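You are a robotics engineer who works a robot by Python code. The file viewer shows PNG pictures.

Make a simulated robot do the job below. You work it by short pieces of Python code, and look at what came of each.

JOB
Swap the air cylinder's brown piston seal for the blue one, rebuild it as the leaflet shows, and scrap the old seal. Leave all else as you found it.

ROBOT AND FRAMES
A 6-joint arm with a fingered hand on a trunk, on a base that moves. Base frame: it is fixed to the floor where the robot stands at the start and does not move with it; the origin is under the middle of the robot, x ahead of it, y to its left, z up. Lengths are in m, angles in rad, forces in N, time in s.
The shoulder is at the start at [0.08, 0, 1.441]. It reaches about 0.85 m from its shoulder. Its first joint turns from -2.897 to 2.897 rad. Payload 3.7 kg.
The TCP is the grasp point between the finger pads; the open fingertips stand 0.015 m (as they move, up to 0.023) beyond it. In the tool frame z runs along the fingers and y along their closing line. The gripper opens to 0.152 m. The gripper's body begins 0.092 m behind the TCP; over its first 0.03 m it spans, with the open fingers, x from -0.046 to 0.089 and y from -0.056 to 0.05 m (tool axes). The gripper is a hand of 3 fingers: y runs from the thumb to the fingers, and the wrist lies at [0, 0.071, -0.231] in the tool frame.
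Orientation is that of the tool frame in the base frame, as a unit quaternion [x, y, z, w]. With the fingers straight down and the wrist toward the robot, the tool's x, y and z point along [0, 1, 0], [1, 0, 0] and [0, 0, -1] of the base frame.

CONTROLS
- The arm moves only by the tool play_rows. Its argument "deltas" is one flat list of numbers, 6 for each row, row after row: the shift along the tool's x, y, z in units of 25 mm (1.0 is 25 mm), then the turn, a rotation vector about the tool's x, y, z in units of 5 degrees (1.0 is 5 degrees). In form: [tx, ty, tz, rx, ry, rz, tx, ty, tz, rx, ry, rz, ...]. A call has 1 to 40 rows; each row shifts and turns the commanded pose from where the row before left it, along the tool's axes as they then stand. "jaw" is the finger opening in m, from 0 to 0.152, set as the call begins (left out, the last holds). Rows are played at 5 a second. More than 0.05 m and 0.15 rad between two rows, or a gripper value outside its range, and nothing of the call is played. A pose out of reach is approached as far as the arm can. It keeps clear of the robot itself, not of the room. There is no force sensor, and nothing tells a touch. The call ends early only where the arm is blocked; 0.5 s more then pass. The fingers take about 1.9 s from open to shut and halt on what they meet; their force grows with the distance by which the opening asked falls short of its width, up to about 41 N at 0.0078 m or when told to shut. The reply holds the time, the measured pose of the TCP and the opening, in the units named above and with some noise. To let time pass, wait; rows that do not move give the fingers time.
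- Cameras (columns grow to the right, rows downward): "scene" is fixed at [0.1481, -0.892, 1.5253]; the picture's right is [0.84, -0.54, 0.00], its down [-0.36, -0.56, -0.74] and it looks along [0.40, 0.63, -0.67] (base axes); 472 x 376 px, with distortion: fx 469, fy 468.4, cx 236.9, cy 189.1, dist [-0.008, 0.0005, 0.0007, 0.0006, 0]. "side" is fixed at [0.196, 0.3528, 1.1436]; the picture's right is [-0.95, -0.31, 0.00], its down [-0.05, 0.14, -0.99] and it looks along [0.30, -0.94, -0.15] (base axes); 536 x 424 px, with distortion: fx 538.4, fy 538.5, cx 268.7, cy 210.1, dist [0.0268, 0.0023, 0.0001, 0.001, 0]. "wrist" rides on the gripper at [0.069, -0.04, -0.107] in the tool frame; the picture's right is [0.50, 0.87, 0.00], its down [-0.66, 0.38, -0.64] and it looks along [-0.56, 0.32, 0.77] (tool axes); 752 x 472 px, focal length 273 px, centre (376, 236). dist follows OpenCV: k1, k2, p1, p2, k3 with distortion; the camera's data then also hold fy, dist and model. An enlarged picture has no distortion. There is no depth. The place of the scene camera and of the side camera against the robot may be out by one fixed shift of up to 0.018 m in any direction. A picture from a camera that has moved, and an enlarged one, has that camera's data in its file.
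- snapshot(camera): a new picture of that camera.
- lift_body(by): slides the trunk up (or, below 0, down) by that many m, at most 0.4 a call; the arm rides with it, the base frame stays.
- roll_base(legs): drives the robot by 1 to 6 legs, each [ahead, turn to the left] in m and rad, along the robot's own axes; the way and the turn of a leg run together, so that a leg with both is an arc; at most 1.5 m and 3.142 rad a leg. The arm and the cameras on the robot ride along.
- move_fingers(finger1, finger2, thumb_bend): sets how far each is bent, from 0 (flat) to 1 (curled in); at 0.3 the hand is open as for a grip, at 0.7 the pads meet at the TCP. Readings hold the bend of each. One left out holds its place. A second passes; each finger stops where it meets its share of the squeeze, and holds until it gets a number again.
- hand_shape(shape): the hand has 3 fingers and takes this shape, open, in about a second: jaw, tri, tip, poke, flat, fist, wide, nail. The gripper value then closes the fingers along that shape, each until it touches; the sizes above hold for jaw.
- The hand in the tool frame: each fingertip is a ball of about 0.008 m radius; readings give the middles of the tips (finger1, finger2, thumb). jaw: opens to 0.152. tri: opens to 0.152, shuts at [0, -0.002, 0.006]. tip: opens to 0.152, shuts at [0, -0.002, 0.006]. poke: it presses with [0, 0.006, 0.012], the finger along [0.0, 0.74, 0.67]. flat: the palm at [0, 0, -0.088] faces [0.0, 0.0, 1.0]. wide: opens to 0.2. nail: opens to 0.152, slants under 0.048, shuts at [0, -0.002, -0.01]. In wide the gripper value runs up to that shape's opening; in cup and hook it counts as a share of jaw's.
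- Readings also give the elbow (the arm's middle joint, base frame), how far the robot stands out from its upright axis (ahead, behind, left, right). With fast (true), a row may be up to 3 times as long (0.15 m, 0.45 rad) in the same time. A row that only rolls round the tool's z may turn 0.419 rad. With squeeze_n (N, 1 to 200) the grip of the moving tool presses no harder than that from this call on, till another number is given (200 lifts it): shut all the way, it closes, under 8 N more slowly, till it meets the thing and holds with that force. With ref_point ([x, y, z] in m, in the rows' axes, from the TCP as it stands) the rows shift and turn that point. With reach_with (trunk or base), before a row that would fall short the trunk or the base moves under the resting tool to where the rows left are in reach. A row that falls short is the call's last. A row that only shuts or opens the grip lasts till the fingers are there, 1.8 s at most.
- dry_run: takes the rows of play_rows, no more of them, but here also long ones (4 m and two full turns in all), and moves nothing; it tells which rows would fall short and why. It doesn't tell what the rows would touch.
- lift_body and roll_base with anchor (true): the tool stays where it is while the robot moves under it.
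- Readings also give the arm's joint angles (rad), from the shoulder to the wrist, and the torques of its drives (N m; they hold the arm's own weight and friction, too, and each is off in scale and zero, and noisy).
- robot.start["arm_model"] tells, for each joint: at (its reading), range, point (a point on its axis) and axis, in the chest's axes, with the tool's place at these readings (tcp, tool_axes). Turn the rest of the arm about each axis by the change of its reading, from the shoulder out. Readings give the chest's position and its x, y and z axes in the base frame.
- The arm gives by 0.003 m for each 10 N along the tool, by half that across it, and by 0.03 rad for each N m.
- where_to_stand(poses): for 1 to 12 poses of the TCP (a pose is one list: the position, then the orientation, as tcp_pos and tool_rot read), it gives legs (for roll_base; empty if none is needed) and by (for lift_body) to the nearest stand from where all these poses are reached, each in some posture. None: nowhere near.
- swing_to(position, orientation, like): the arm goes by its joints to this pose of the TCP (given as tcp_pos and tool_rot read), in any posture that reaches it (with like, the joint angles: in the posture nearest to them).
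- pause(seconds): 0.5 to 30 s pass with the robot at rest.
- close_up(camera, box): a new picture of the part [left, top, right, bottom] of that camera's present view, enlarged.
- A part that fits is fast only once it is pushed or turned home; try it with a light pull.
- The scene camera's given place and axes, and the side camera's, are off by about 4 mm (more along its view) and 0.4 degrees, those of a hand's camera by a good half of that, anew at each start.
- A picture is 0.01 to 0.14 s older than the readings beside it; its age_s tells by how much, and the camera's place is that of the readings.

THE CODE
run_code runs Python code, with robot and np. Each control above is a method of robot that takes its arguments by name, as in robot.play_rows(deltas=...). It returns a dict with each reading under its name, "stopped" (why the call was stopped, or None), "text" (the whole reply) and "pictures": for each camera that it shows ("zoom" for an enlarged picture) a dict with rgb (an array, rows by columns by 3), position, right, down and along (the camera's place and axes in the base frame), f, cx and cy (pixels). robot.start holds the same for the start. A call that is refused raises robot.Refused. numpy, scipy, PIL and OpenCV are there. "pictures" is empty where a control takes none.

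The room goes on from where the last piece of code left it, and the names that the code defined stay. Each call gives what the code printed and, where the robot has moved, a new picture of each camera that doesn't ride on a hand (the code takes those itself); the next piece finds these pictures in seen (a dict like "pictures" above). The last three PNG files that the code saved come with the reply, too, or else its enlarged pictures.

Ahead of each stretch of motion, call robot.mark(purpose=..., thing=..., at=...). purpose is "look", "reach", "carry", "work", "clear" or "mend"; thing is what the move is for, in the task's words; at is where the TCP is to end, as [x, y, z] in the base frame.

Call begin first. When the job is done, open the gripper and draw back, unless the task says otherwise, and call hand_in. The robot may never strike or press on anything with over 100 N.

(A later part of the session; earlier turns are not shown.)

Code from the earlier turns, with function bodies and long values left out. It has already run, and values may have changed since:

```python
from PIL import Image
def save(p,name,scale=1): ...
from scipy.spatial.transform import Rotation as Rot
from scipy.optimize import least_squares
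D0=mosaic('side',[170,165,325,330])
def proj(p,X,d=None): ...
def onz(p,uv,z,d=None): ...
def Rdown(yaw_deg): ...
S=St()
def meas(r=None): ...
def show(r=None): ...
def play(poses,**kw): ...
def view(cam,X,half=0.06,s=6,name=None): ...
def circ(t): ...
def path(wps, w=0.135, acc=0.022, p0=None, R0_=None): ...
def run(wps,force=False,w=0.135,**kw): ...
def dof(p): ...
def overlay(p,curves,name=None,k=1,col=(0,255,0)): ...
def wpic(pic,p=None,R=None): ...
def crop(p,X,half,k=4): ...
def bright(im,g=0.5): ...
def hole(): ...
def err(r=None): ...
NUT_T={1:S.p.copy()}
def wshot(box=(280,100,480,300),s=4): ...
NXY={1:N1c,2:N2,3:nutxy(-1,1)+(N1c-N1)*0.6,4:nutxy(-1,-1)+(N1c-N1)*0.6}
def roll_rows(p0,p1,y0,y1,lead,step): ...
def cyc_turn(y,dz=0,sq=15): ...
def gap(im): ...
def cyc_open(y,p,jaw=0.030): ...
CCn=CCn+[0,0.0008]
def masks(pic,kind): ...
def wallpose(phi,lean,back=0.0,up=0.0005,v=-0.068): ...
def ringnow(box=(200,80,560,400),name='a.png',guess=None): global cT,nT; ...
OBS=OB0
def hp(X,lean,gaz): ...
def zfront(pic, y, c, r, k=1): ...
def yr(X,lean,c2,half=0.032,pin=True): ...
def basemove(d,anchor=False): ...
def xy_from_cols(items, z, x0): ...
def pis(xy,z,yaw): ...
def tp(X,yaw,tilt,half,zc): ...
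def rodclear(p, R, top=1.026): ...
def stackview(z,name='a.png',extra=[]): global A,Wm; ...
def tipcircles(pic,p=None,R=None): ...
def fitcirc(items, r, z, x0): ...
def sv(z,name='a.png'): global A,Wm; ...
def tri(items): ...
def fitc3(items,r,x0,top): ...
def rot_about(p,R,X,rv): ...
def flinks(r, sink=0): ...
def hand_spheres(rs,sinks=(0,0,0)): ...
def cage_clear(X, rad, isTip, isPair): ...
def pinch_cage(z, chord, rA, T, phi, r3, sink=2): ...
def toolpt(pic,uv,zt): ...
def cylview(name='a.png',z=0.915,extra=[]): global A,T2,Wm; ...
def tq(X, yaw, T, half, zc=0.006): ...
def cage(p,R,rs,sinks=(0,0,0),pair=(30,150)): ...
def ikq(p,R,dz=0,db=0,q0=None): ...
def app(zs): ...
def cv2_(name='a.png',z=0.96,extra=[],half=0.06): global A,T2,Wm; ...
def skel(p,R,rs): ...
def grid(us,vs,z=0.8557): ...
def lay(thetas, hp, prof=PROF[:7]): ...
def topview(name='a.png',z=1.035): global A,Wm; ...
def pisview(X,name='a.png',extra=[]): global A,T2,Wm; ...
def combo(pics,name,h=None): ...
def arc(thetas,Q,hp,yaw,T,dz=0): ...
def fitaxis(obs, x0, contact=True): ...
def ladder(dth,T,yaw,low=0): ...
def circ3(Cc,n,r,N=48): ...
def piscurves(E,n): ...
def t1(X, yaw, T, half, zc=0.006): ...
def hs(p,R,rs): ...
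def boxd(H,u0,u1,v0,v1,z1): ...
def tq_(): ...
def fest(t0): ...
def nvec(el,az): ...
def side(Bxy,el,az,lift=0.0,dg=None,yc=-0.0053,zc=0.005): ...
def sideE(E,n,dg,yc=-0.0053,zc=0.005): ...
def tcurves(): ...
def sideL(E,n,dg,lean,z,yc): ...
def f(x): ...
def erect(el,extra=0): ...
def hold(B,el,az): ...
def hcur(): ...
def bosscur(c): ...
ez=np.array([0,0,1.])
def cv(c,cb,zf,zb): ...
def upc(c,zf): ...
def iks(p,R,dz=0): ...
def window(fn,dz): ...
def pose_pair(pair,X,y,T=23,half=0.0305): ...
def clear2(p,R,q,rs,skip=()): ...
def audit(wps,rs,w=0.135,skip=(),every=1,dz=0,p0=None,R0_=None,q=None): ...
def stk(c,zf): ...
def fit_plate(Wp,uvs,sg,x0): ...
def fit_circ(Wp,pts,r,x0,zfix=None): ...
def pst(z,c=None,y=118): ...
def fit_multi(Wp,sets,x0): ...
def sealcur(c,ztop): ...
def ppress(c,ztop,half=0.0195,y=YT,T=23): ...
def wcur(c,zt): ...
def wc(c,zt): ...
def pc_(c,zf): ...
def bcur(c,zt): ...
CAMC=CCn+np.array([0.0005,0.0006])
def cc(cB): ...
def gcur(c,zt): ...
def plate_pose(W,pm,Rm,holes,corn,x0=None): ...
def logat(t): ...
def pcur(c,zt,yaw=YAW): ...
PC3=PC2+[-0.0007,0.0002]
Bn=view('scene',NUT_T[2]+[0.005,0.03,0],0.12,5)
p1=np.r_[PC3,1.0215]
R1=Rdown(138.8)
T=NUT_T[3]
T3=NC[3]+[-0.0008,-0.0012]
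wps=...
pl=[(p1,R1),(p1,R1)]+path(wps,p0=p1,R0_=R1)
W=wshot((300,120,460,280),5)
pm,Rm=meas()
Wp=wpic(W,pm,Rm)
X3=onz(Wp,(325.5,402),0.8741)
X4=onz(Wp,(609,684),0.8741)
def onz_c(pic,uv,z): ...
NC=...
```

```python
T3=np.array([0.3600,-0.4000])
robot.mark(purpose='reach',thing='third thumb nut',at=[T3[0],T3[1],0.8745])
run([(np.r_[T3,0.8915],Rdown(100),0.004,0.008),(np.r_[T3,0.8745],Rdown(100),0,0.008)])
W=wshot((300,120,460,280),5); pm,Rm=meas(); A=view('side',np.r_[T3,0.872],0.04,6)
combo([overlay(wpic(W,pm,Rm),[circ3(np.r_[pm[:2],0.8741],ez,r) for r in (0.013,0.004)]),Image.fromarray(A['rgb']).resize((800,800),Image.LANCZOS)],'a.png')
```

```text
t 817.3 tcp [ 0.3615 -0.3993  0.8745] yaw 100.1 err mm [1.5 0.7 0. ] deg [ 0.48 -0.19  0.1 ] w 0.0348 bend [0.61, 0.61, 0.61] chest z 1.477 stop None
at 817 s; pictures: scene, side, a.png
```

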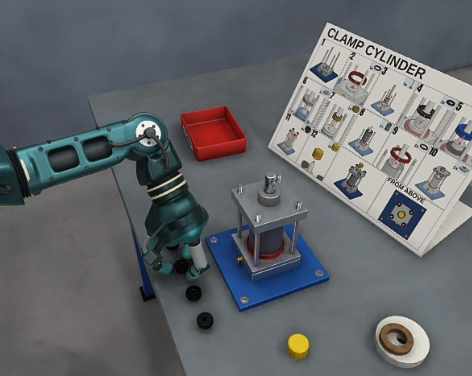

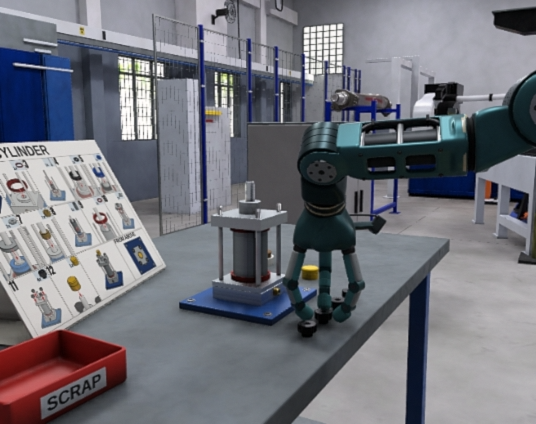

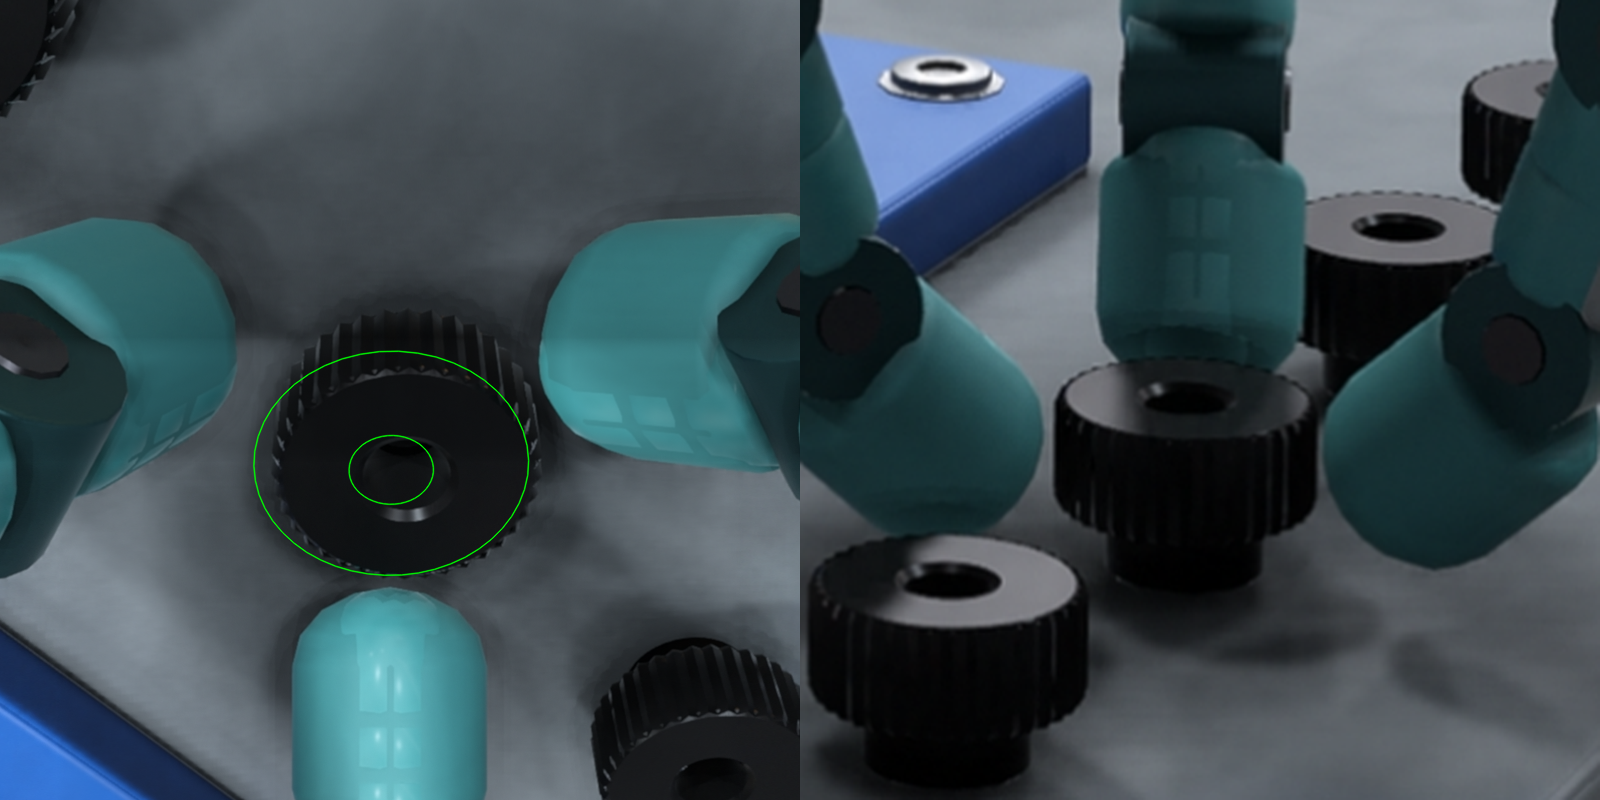

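```python
pc=np.r_[T3+[-0.001,0.0003],0.8732]
play([(pc,S.R)]*3,jaw=0.0,squeeze_n=12); show(); c,rr=circ(S.r['fingertips']); print(c*1000,rr*1000)
robot.mark(purpose='carry',thing='third thumb nut',at=[0.4688,-0.419,1.029])
N3=np.array([0.4688,-0.4185])
wps=[(np.r_[pc[:2],1.075],Rdown(98),0.06,0.035),(np.r_[N3,1.075],Rdown(96),0.025,0.03),(np.r_[N3,1.045],Rdown(96),0,0.015)]
Q=audit(wps,[0.02]*3,skip=('nut3',))
print(cage(np.r_[N3,1.028],Rdown(96),[21]*3),cage(np.r_[N3,1.028],Rdown(96),[24]*3),cage(np.r_[N3,1.028],Rdown(44),[24]*3))
W=wshot((300,120,460,280),5); save(W,'a.png')
```

```text
t 818.4 tcp [ 0.359  -0.3994  0.8709] yaw 100.1 err mm [ 0.   0.3 -2.3] deg [ 0.48 -0.19  0.1 ] w 0.0205 bend [0.65, 0.64, 0.64] chest z 1.477 stop None
[-0.07246303  1.02657051] 18.535412828096888
11 rows tabl27 cyl37 cyl55 cyl57 cyl68 cyl67 cyl54 cyl41 rod36 rod19 cyl9
q range [-0.36  0.28  0.    1.16 -0.75 -1.94 -2.03] [-0.31  0.7   0.    1.73 -0.69 -1.5  -1.68] max step 0.17
{'tie': 8.9, 'rod': 5.8, 'block': 115.1, 'gask': 106.5, 'plate': 146.8, 'table': 157.1, 'stack': 73.3} {'tie': 11.9, 'rod': 5.8, 'block': 115.1, 'gask': 106.5, 'plate': 146.8, 'table': 157.1, 'stack': 73.2} {'tie': 11.9, 'rod': 13.3, 'block': 115.1, 'gask': 106.5, 'plate': 146.8, 'table': 157.1, 'stack': 77.4}
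at 818 s; pictures: scene, side, a.png
```

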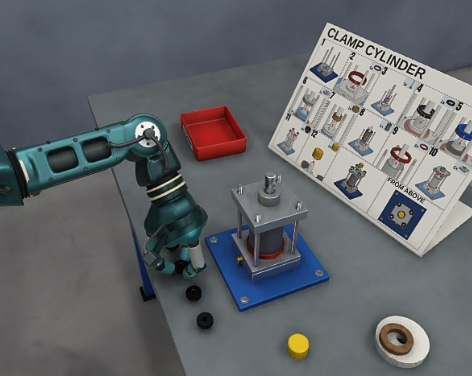

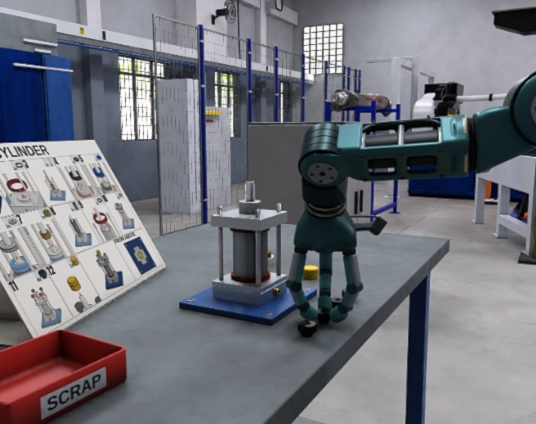

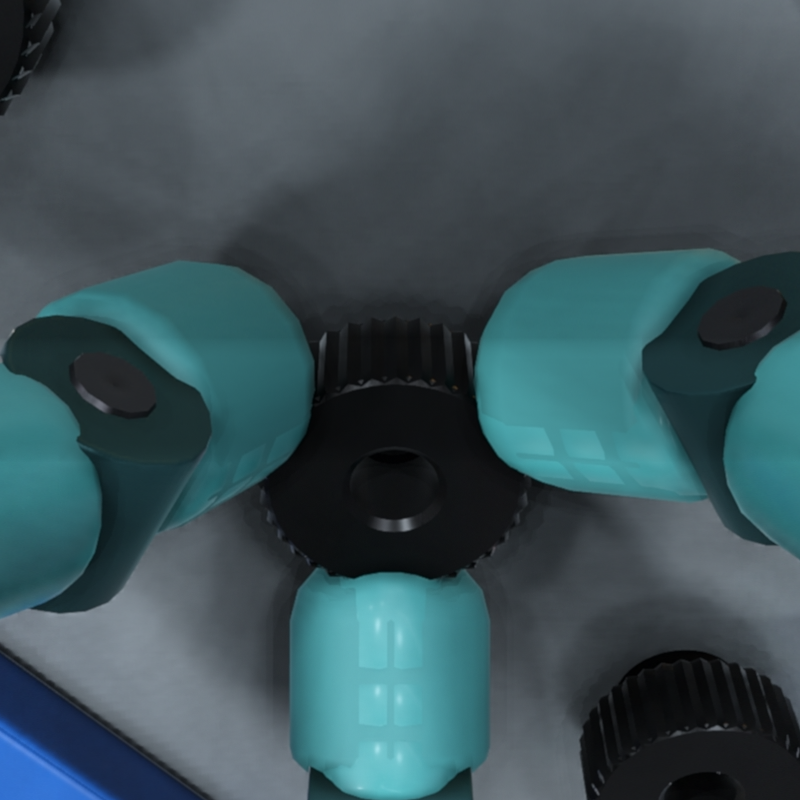

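```python
wps=[(np.r_[pc[:2],1.072],Rdown(98),0.06,0.035),(np.r_[N3,1.072],Rdown(96),0.022,0.03),(np.r_[N3,1.0415],Rdown(96),0,0.012)]
run(wps); print(S.r['fingertips'])
def nutlook(k,zt=None,half=0.035):
    X=np.r_[NXY[k]+TOFF[k],1.025]
    A=view('side',X,half); B=view('scene',X,half); pm,Rm=meas()
    zt=zt or pm[2]+0.0025
    cur=[circ3(np.r_[X[:2],z],ez,r) for z,r in ((zt,0.0125),(zt,0.0045),(zt-0.0184,0.0075),(1.019,0.004),(1.008,0.004))]
    W=wshot((300,120,460,280),5)
    combo([overlay(A,cur,k=3),overlay(B,cur,k=3)],'a.png'); save(W,'b.png'); return A,B,W
TOFF={k:CAMC-CCn+np.array([0.0002,0]) for k in (1,2,3,4)}
A,B,W=nutlook(3)
```

```text
t 821.0 tcp [ 0.4682 -0.4195  1.0405] yaw 96.2 err mm [-0.6 -1.  -1. ] deg [0.11 0.12 0.19] w 0.0211 bend [0.65, 0.65, 0.65] chest z 1.477 stop None
[[0.0151, 0.0092, 0.0062], [-0.0164, 0.0082, 0.0064], [0.0001, -0.0172, 0.0062]]
at 821 s; pictures: scene, side, a.png, b.png
```

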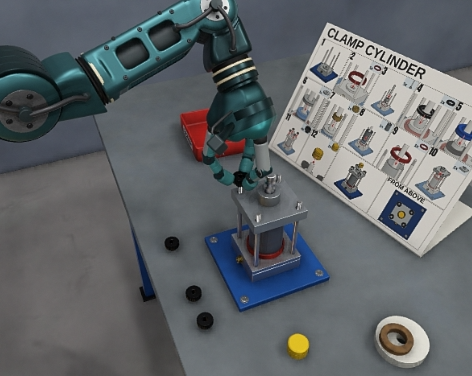

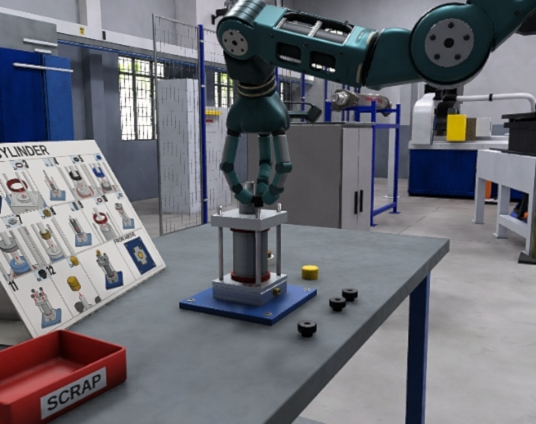

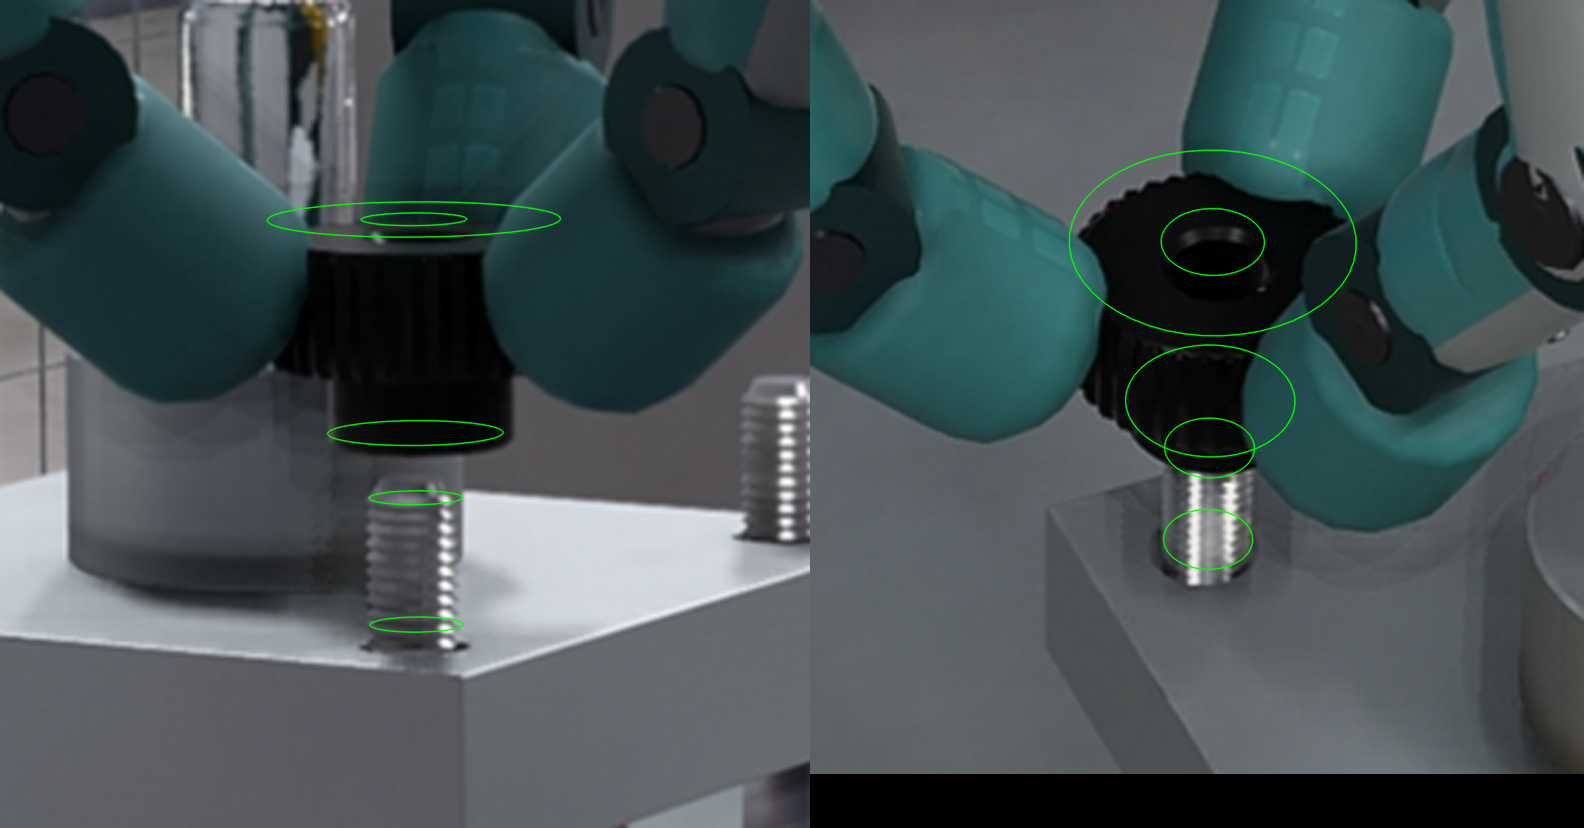

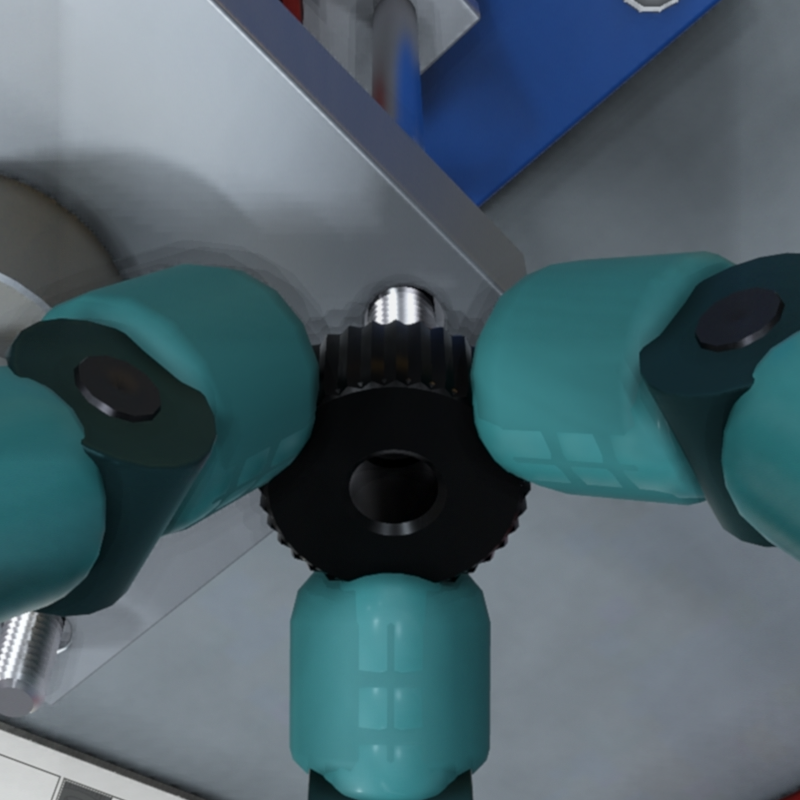

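```python
N3b=N3+[0.0002,0.0007]
play([(np.r_[N3b,z],S.R) for z in (1.0405,1.038,1.035,1.032,1.029,1.0275)]); show(); print(S.r['fingertips'])
A,B,W=nutlook(3,1.0281); h=hole(); print(gap(h))
```

```text
t 822.5 tcp [ 0.469  -0.4182  1.0277] yaw 96.2 err mm [ 0.  -0.4  0.2] deg [0.11 0.12 0.19] w 0.021 bend [0.65, 0.65, 0.65] chest z 1.477 stop None
[[0.0151, 0.0092, 0.0062], [-0.0164, 0.0082, 0.0064], [0.0001, -0.0172, 0.0062]]
(232, 99)
at 823 s; pictures: scene, side, a.png, b.png
```

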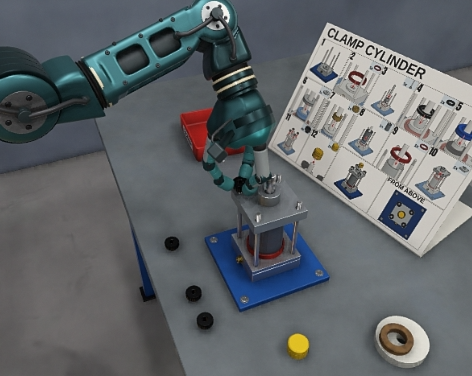

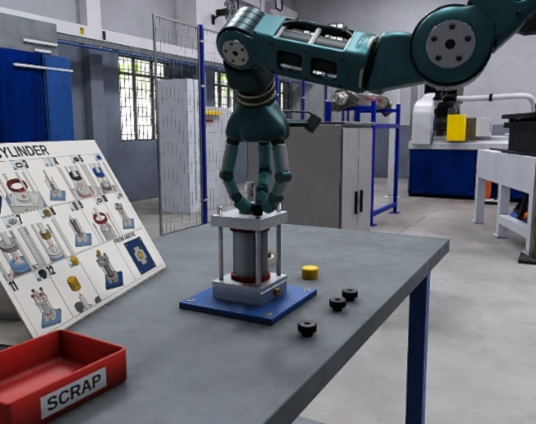

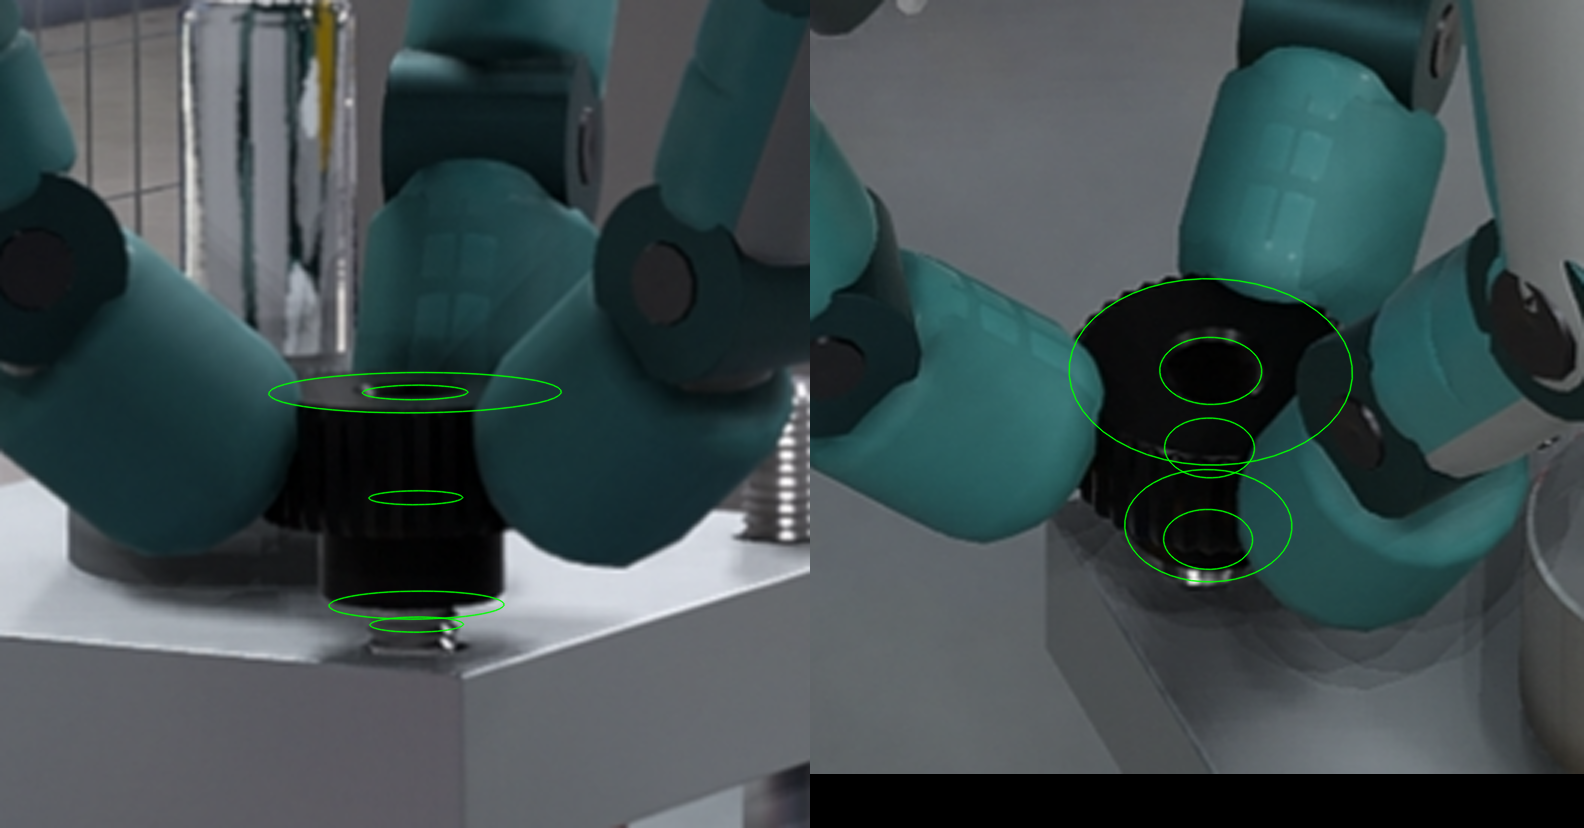

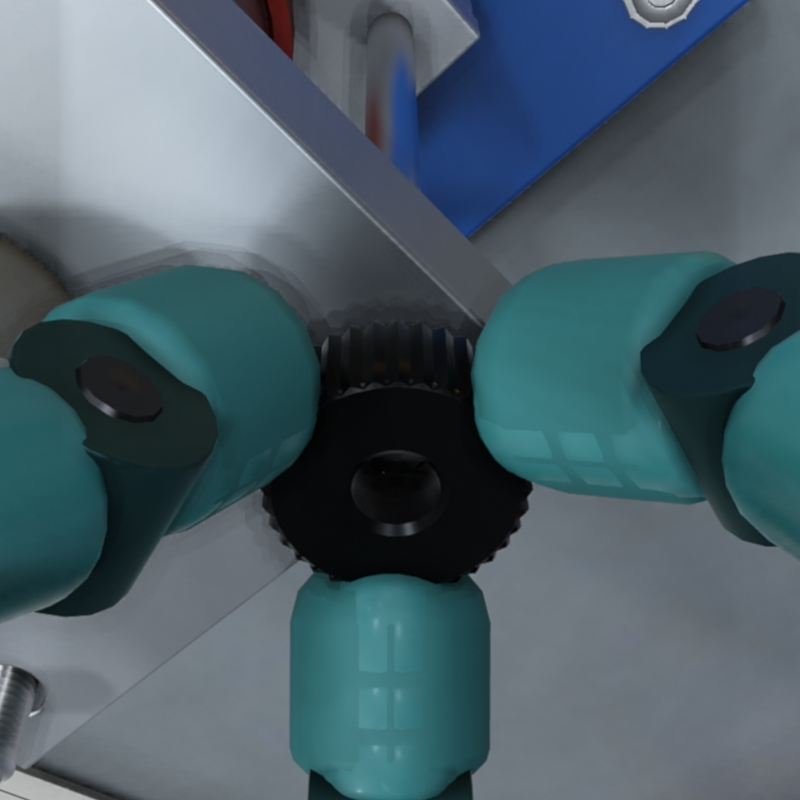

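```python
robot.mark(purpose='work',thing='third thumb nut',at=[N3b[0],N3b[1],1.024])
def nutside(k,half=0.022):
    X=np.r_[NXY[k]+TOFF[k],1.016]; A=view('side',X,half)
    return overlay(dict(A,rgb=np.array(bright(Image.fromarray(A['rgb'])))),[circ3(np.r_[X[:2],z],ez,r)[::1] for z,r in ((1.0242,0.0125),)],k=2)
ims=[nutside(3)]
play(roll_rows(S.p.copy(),S.p+[0,0,-0.0018],96,44,0,16),squeeze_n=15); show(); print(S.r['joint torques']); ims.append(nutside(3))
def screw(k,ya,yb,turned,until,xy,z0=1.0272,sq=15,every=3):
    new=[]; i=0
    while turned<until:
        z=z0-min(turned,1120)/360*0.00125
        cyc_open(ya,np.r_[xy,z],jaw=0.031)
        if S.r['stopped']: break
        cyc_turn(yb,dz=-0.0006,sq=sq); turned+=ya-yb; i+=1
        c,rr=circ(S.r['fingertips']); d=np.degrees(Rot.from_matrix(meas()[1]@S.R.T).as_rotvec())[2]
        print(round(turned),S.r['time_s'],(err()*1000).round(1),(c*1000).round(1),'w',S.r['gripper_width'],'lag %.2f'%d,'tq',S.r['joint torques'][-1],S.r['stopped'] or '')
        if i%every==0 or turned>=until: new.append(nutside(k))
        if S.r['stopped']: break
    return turned,new
turned,new=screw(3,96.5,44,52,200,N3b,every=1)
combo(ims+new,'a.png'); h=hole(); print(gap(h)); h.save('b.png')
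```

```text
t 823.8 tcp [ 0.4674 -0.4173  1.0253] yaw 44.1 err mm [-1.6  0.5 -0.4] deg [0.  0.  0.1] w 0.0218 bend [0.65, 0.65, 0.65] chest z 1.4768 stop None
[1.9, 17.42, 0.1, 4.61, -0.83, 0.3, 0.49]
104 827.2 [-3.2 -2.6  0.3] [-0.7  2.3] w 0.021 lag -0.05 tq 0.31 
157 831.0 [-2.8 -3.7 -0. ] [-0.3  1.5] w 0.022 lag -0.16 tq 0.32 
210 834.3 [-1.8 -3.   0.4] [0.3 2.5] w 0.0195 lag 0.10 tq 0.45 
(221, 57)
at 834 s; pictures: scene, side, a.png, b.png
```

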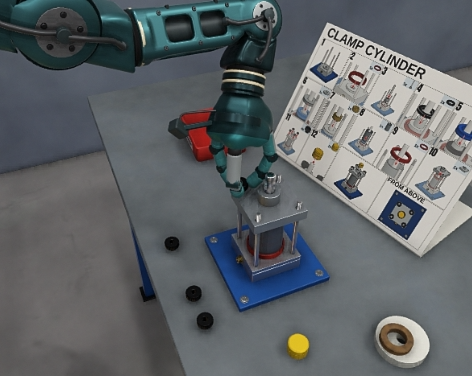

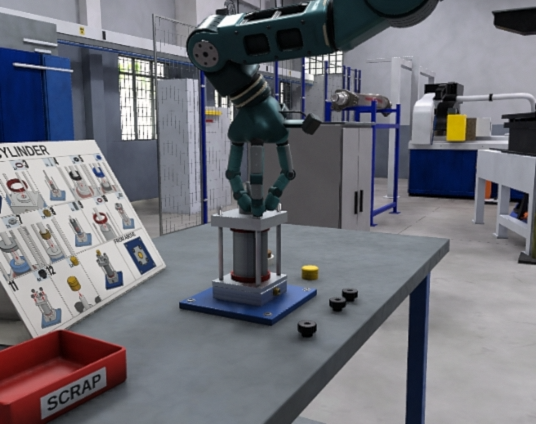

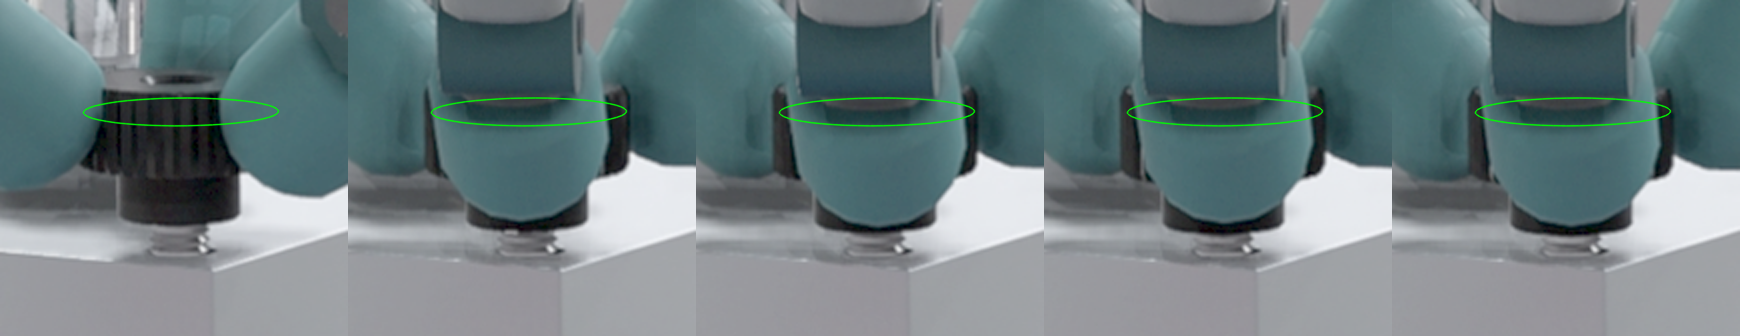

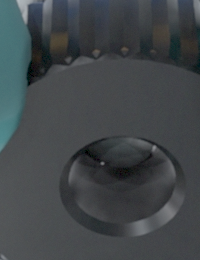

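```python
N3c=N3b+[0.0010,0.0012]
turned,new=screw(3,96.5,44,turned,880,N3c,every=3)
combo(new,'a.png'); h=hole(); print(gap(h))
```

```text
262 837.7 [-1.8 -2.9 -1.4] [ 1.2 -0. ] w 0.0231 lag -0.05 tq 0.36 
314 841.3 [-2.1 -3.6 -0.8] [1.3 0.8] w 0.0195 lag -0.05 tq 0.23 
367 844.8 [-2.6 -3.3 -0.3] [ 0.8 -0. ] w 0.02 lag -0.16 tq 0.27 
420 848.4 [-1.9 -3.8 -0.5] [1.8 0.4] w 0.0212 lag -0.05 tq 0.06 
472 851.9 [-2.7 -3.9 -0.6] [-0.2  1.1] w 0.0218 lag -0.05 tq 0.33 
524 855.3 [-0.7 -3.4 -0.3] [0.2 0.2] w 0.0224 lag 0.20 tq 0.13 
577 858.9 [-1.5 -2.8  0.5] [0.8 0.9] w 0.0211 lag -0.01 tq 0.11 
630 862.3 [-1. -2.  0.] [0.8 0.7] w 0.0222 lag -0.26 tq 0.29 
682 865.9 [-1.6 -3.2 -1.3] [ 0.8 -1.1] w 0.021 lag -0.26 tq 0.19 
734 869.3 [-4.2 -3.5 -0.2] [0.  0.8] w 0.0216 lag -0.16 tq 0.27 
787 872.9 [-2.4 -2.5 -0.1] [ 0.8 -0.2] w 0.0218 lag 0.10 tq 0.23 
840 876.5 [-2.4 -4.2  0.4] [0.4 0.6] w 0.0213 lag -0.05 tq 0.1 
892 880.0 [-1.6 -3.8  0.8] [0.7 0.9] w 0.0221 lag -0.16 tq 0.06 
(207, 39)
at 880 s; pictures: scene, side, a.png
```

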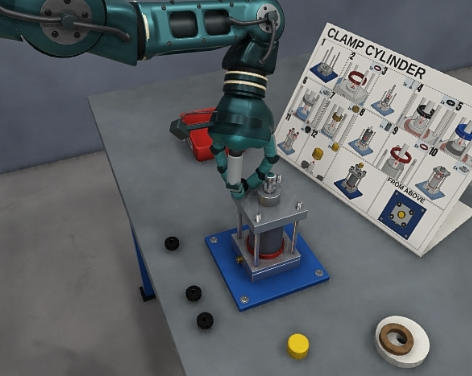

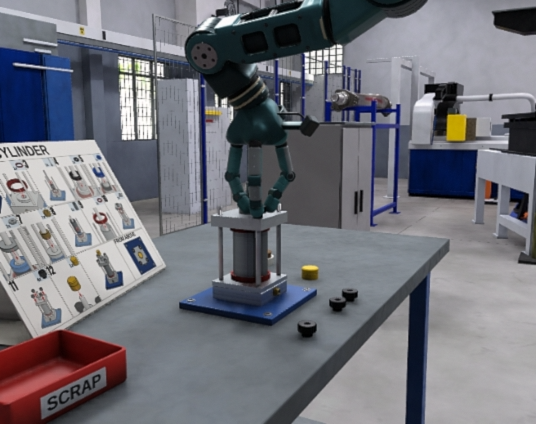

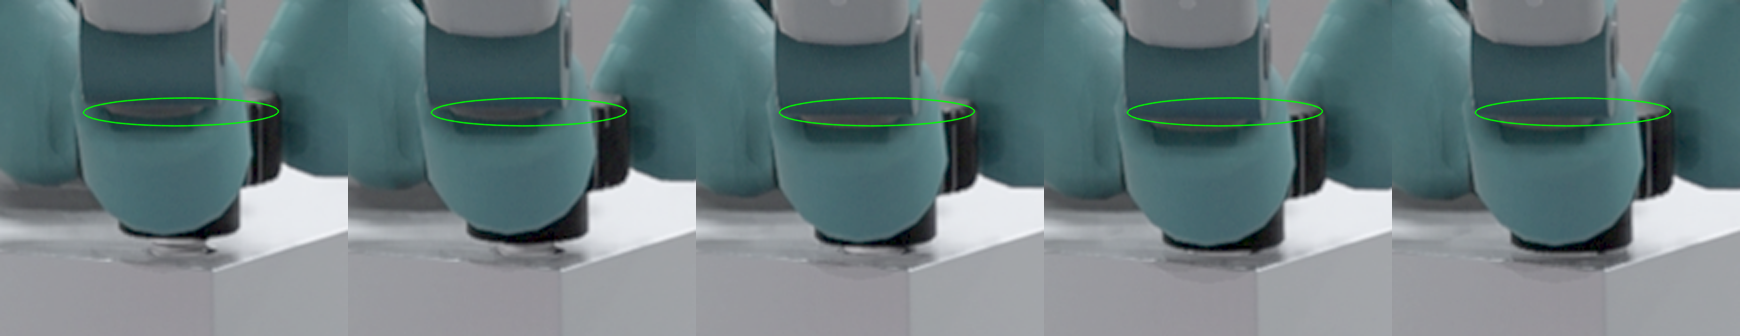

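```python
def screw_end(k,ya,yb,turned,until,xy,z=1.0238,sq=25,lim=0.45):
    new=[]; hs_=[]
    while turned<until:
        cyc_open(ya,np.r_[xy,z],jaw=0.031)
        if S.r['stopped']: break
        cyc_turn(yb,dz=-0.0003,sq=sq); turned+=ya-yb
        c,rr=circ(S.r['fingertips']); d=np.degrees(Rot.from_matrix(meas()[1]@S.R.T).as_rotvec())[2]
        print(round(turned),S.r['time_s'],(err()*1000).round(1),(c*1000).round(1),'w',S.r['gripper_width'],'lag %.2f'%d,'tq',S.r['joint torques'][-1],S.r['stopped'] or '')
        new.append(nutside(k)); hs_.append(hole())
        if S.r['stopped'] or d>lim: break
    return turned,new,hs_
turned,new,hs_=screw_end(3,96.5,44,turned,1150,N3c)
combo(new,'a.png'); combo(hs_,'b.png')
```

```text
944 883.4 [-2.9 -2.7 -0.6] [-0.5  1. ] w 0.0223 lag -0.16 tq 0.31 
997 887.2 [-3.  -3.1 -0.2] [-0.1  0.7] w 0.0217 lag -0.16 tq 0.29 
1050 890.7 [-3.8 -4.1 -0.8] [0.6 2. ] w 0.0192 lag 0.10 tq 0.28 
1102 894.2 [-1.1 -2.9 -1.6] [-0.1  0.9] w 0.0226 lag 0.20 tq 0.24 
1154 897.8 [-2.4 -4.8 -1.5] [1.6 0.1] w 0.0224 lag -0.26 tq 0.25
at 898 s; pictures: scene, side, a.png, b.png
```

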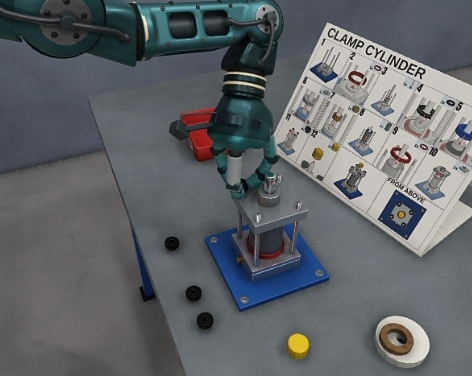

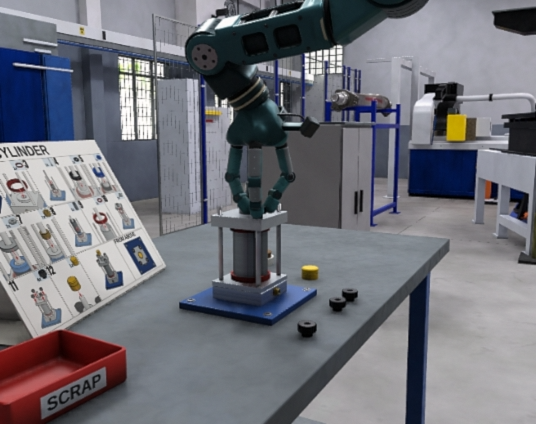

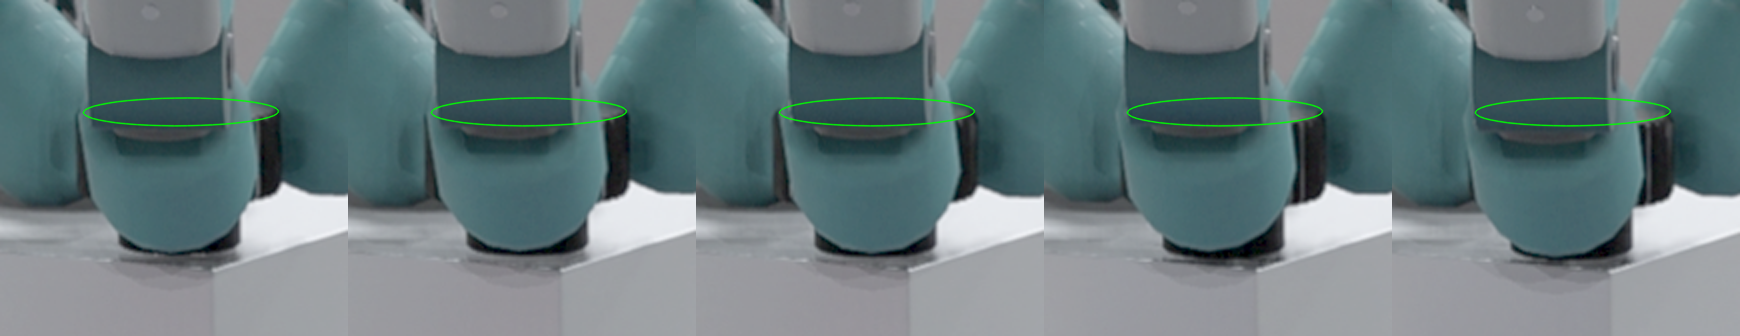

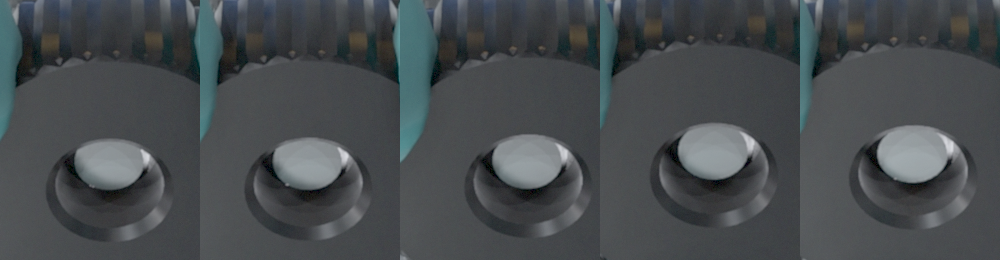

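```python
print(D0['rgb'].shape)
A=view('side',np.r_[CAMC,1.005],0.075,6)
cur=pcur(CAMC,1.0058,-10.37)
overlay(A,cur,'a.png',k=3)
XN=np.r_[NXY[3],1.016]; A3=view('side',XN,0.025)
combo([bright(crop(D0,XN,70,5)),bright(crop(A3,XN,70,5))],'b.png'); print([gap(h) for h in hs_])
```

```text
(990, 930, 3)
[(188, 99), (188, 99), (185, 99), (212, 36), (214, 36)]
at 898 s; pictures: a.png, b.png
```

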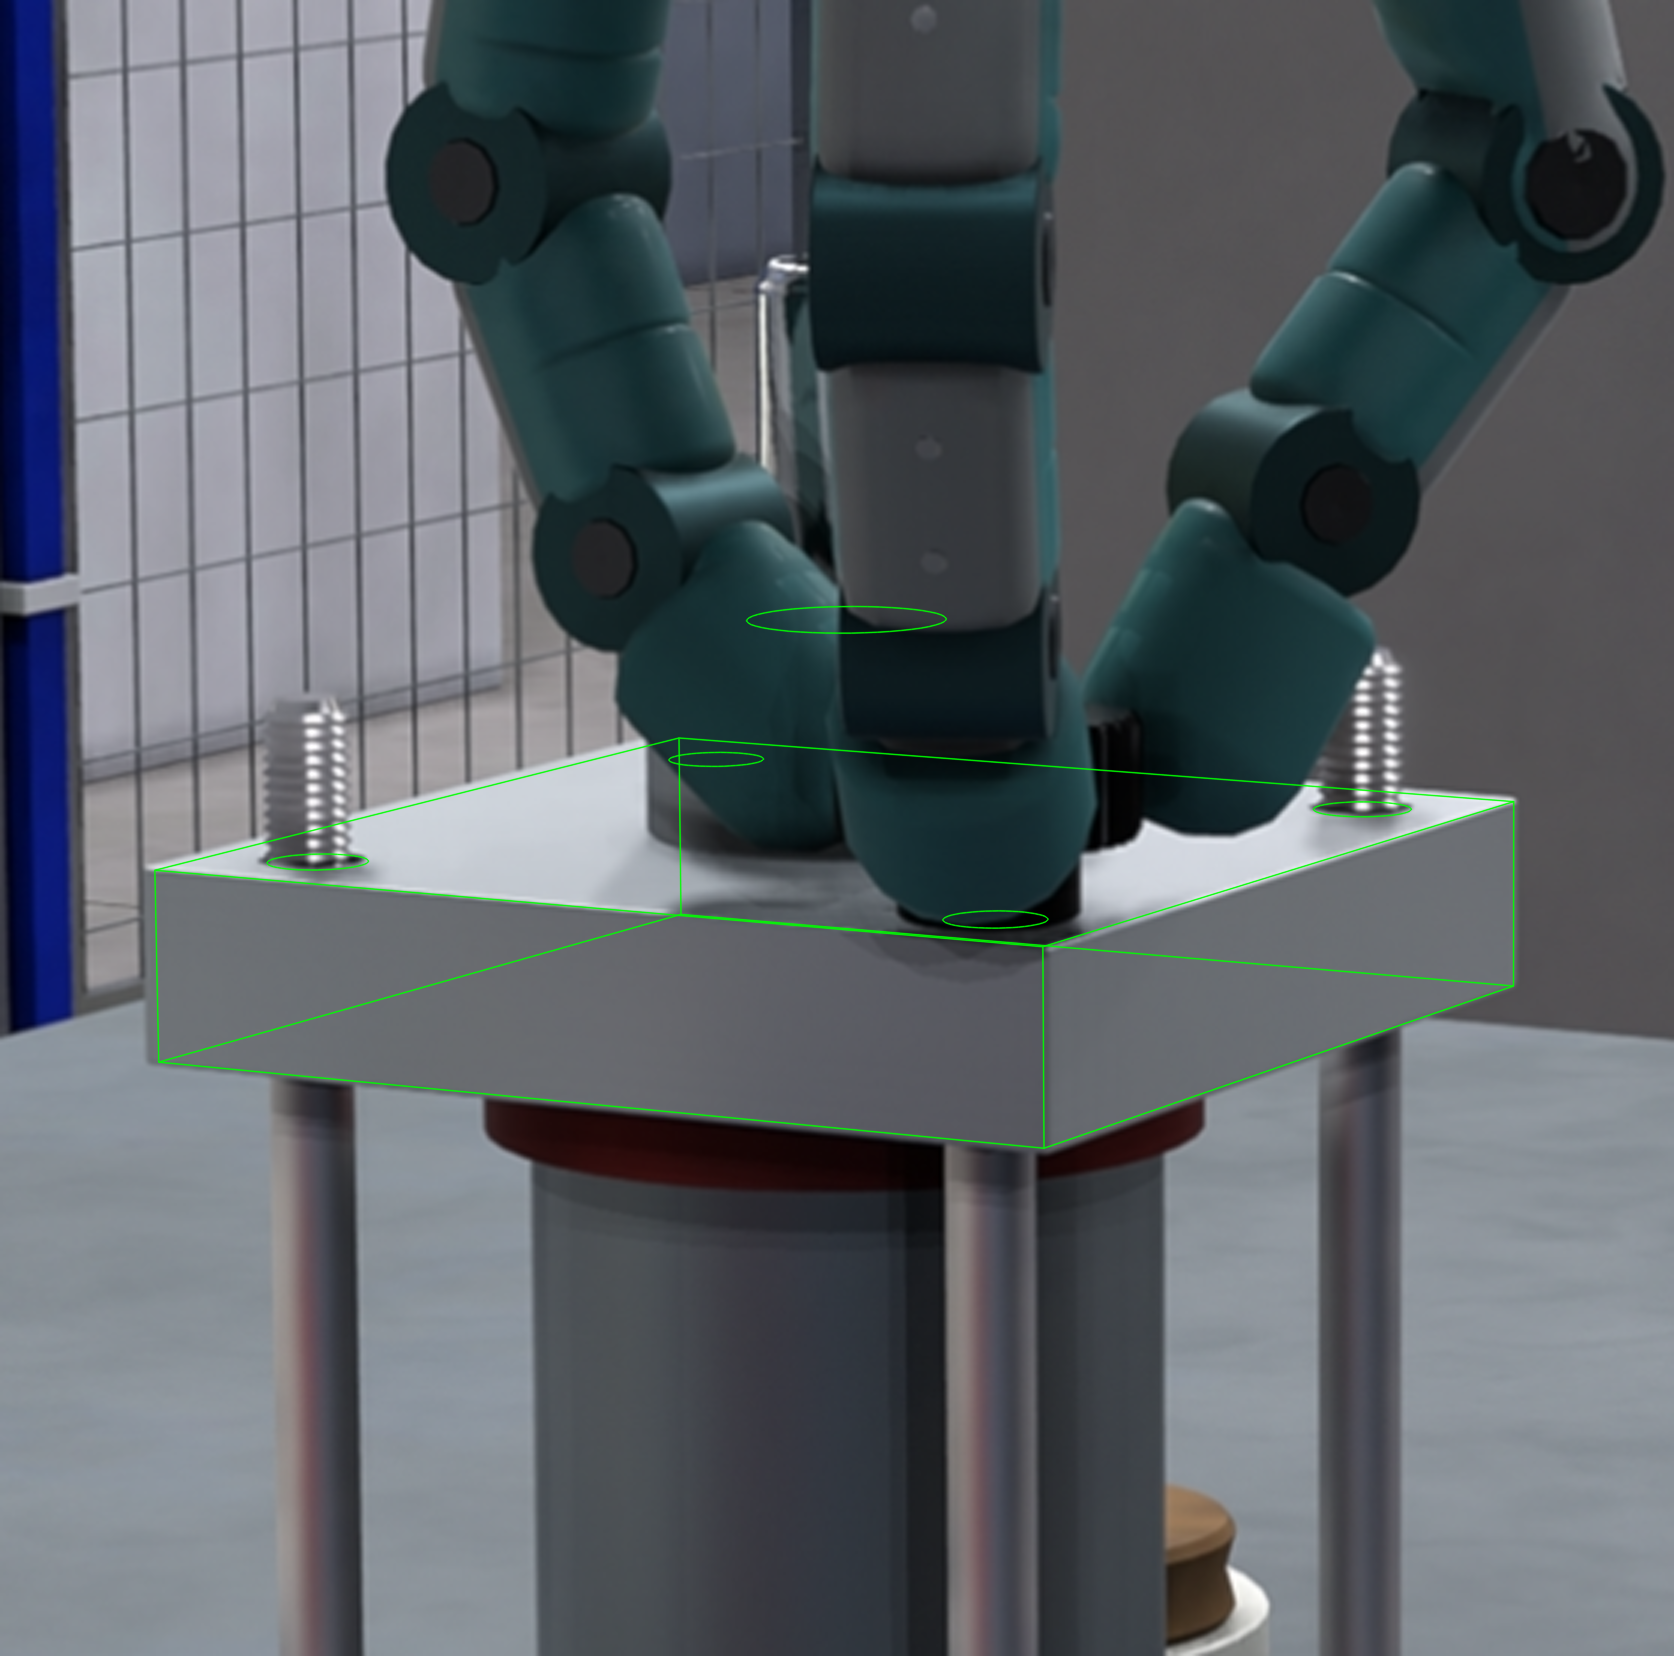

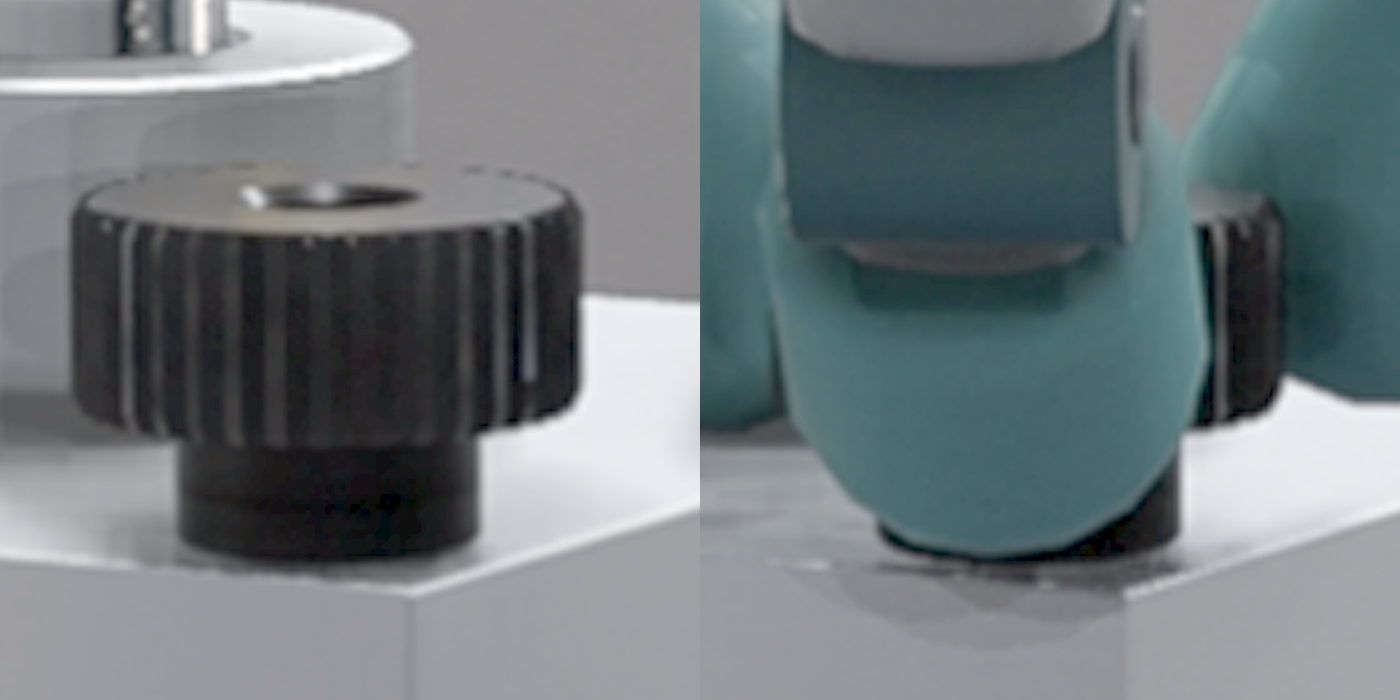

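```python
turned,new,hs2=screw_end(3,96.5,44,turned,1200,N3c,z=1.0245,sq=30)
A3=view('side',XN,0.025)
combo([bright(crop(D0,XN,70,5)),bright(crop(A3,XN,70,5))],'b.png'); combo(hs_[-2:]+hs2,'a.png'); print(S.r['joint torques'],S.r['fingertips'])
```

```text
1207 901.5 [-3.2 -3.7 -1.3] [0.8 1.4] w 0.0215 lag -0.01 tq 0.32 
[0.06, 20.86, -0.08, 5.4, -0.31, 0.42, 0.32] [[0.0164, 0.0089, 0.0056], [-0.0145, 0.0094, 0.0053], [-0.0006, -0.0158, 0.0042]]
at 901 s; pictures: scene, side, b.png, a.png
```

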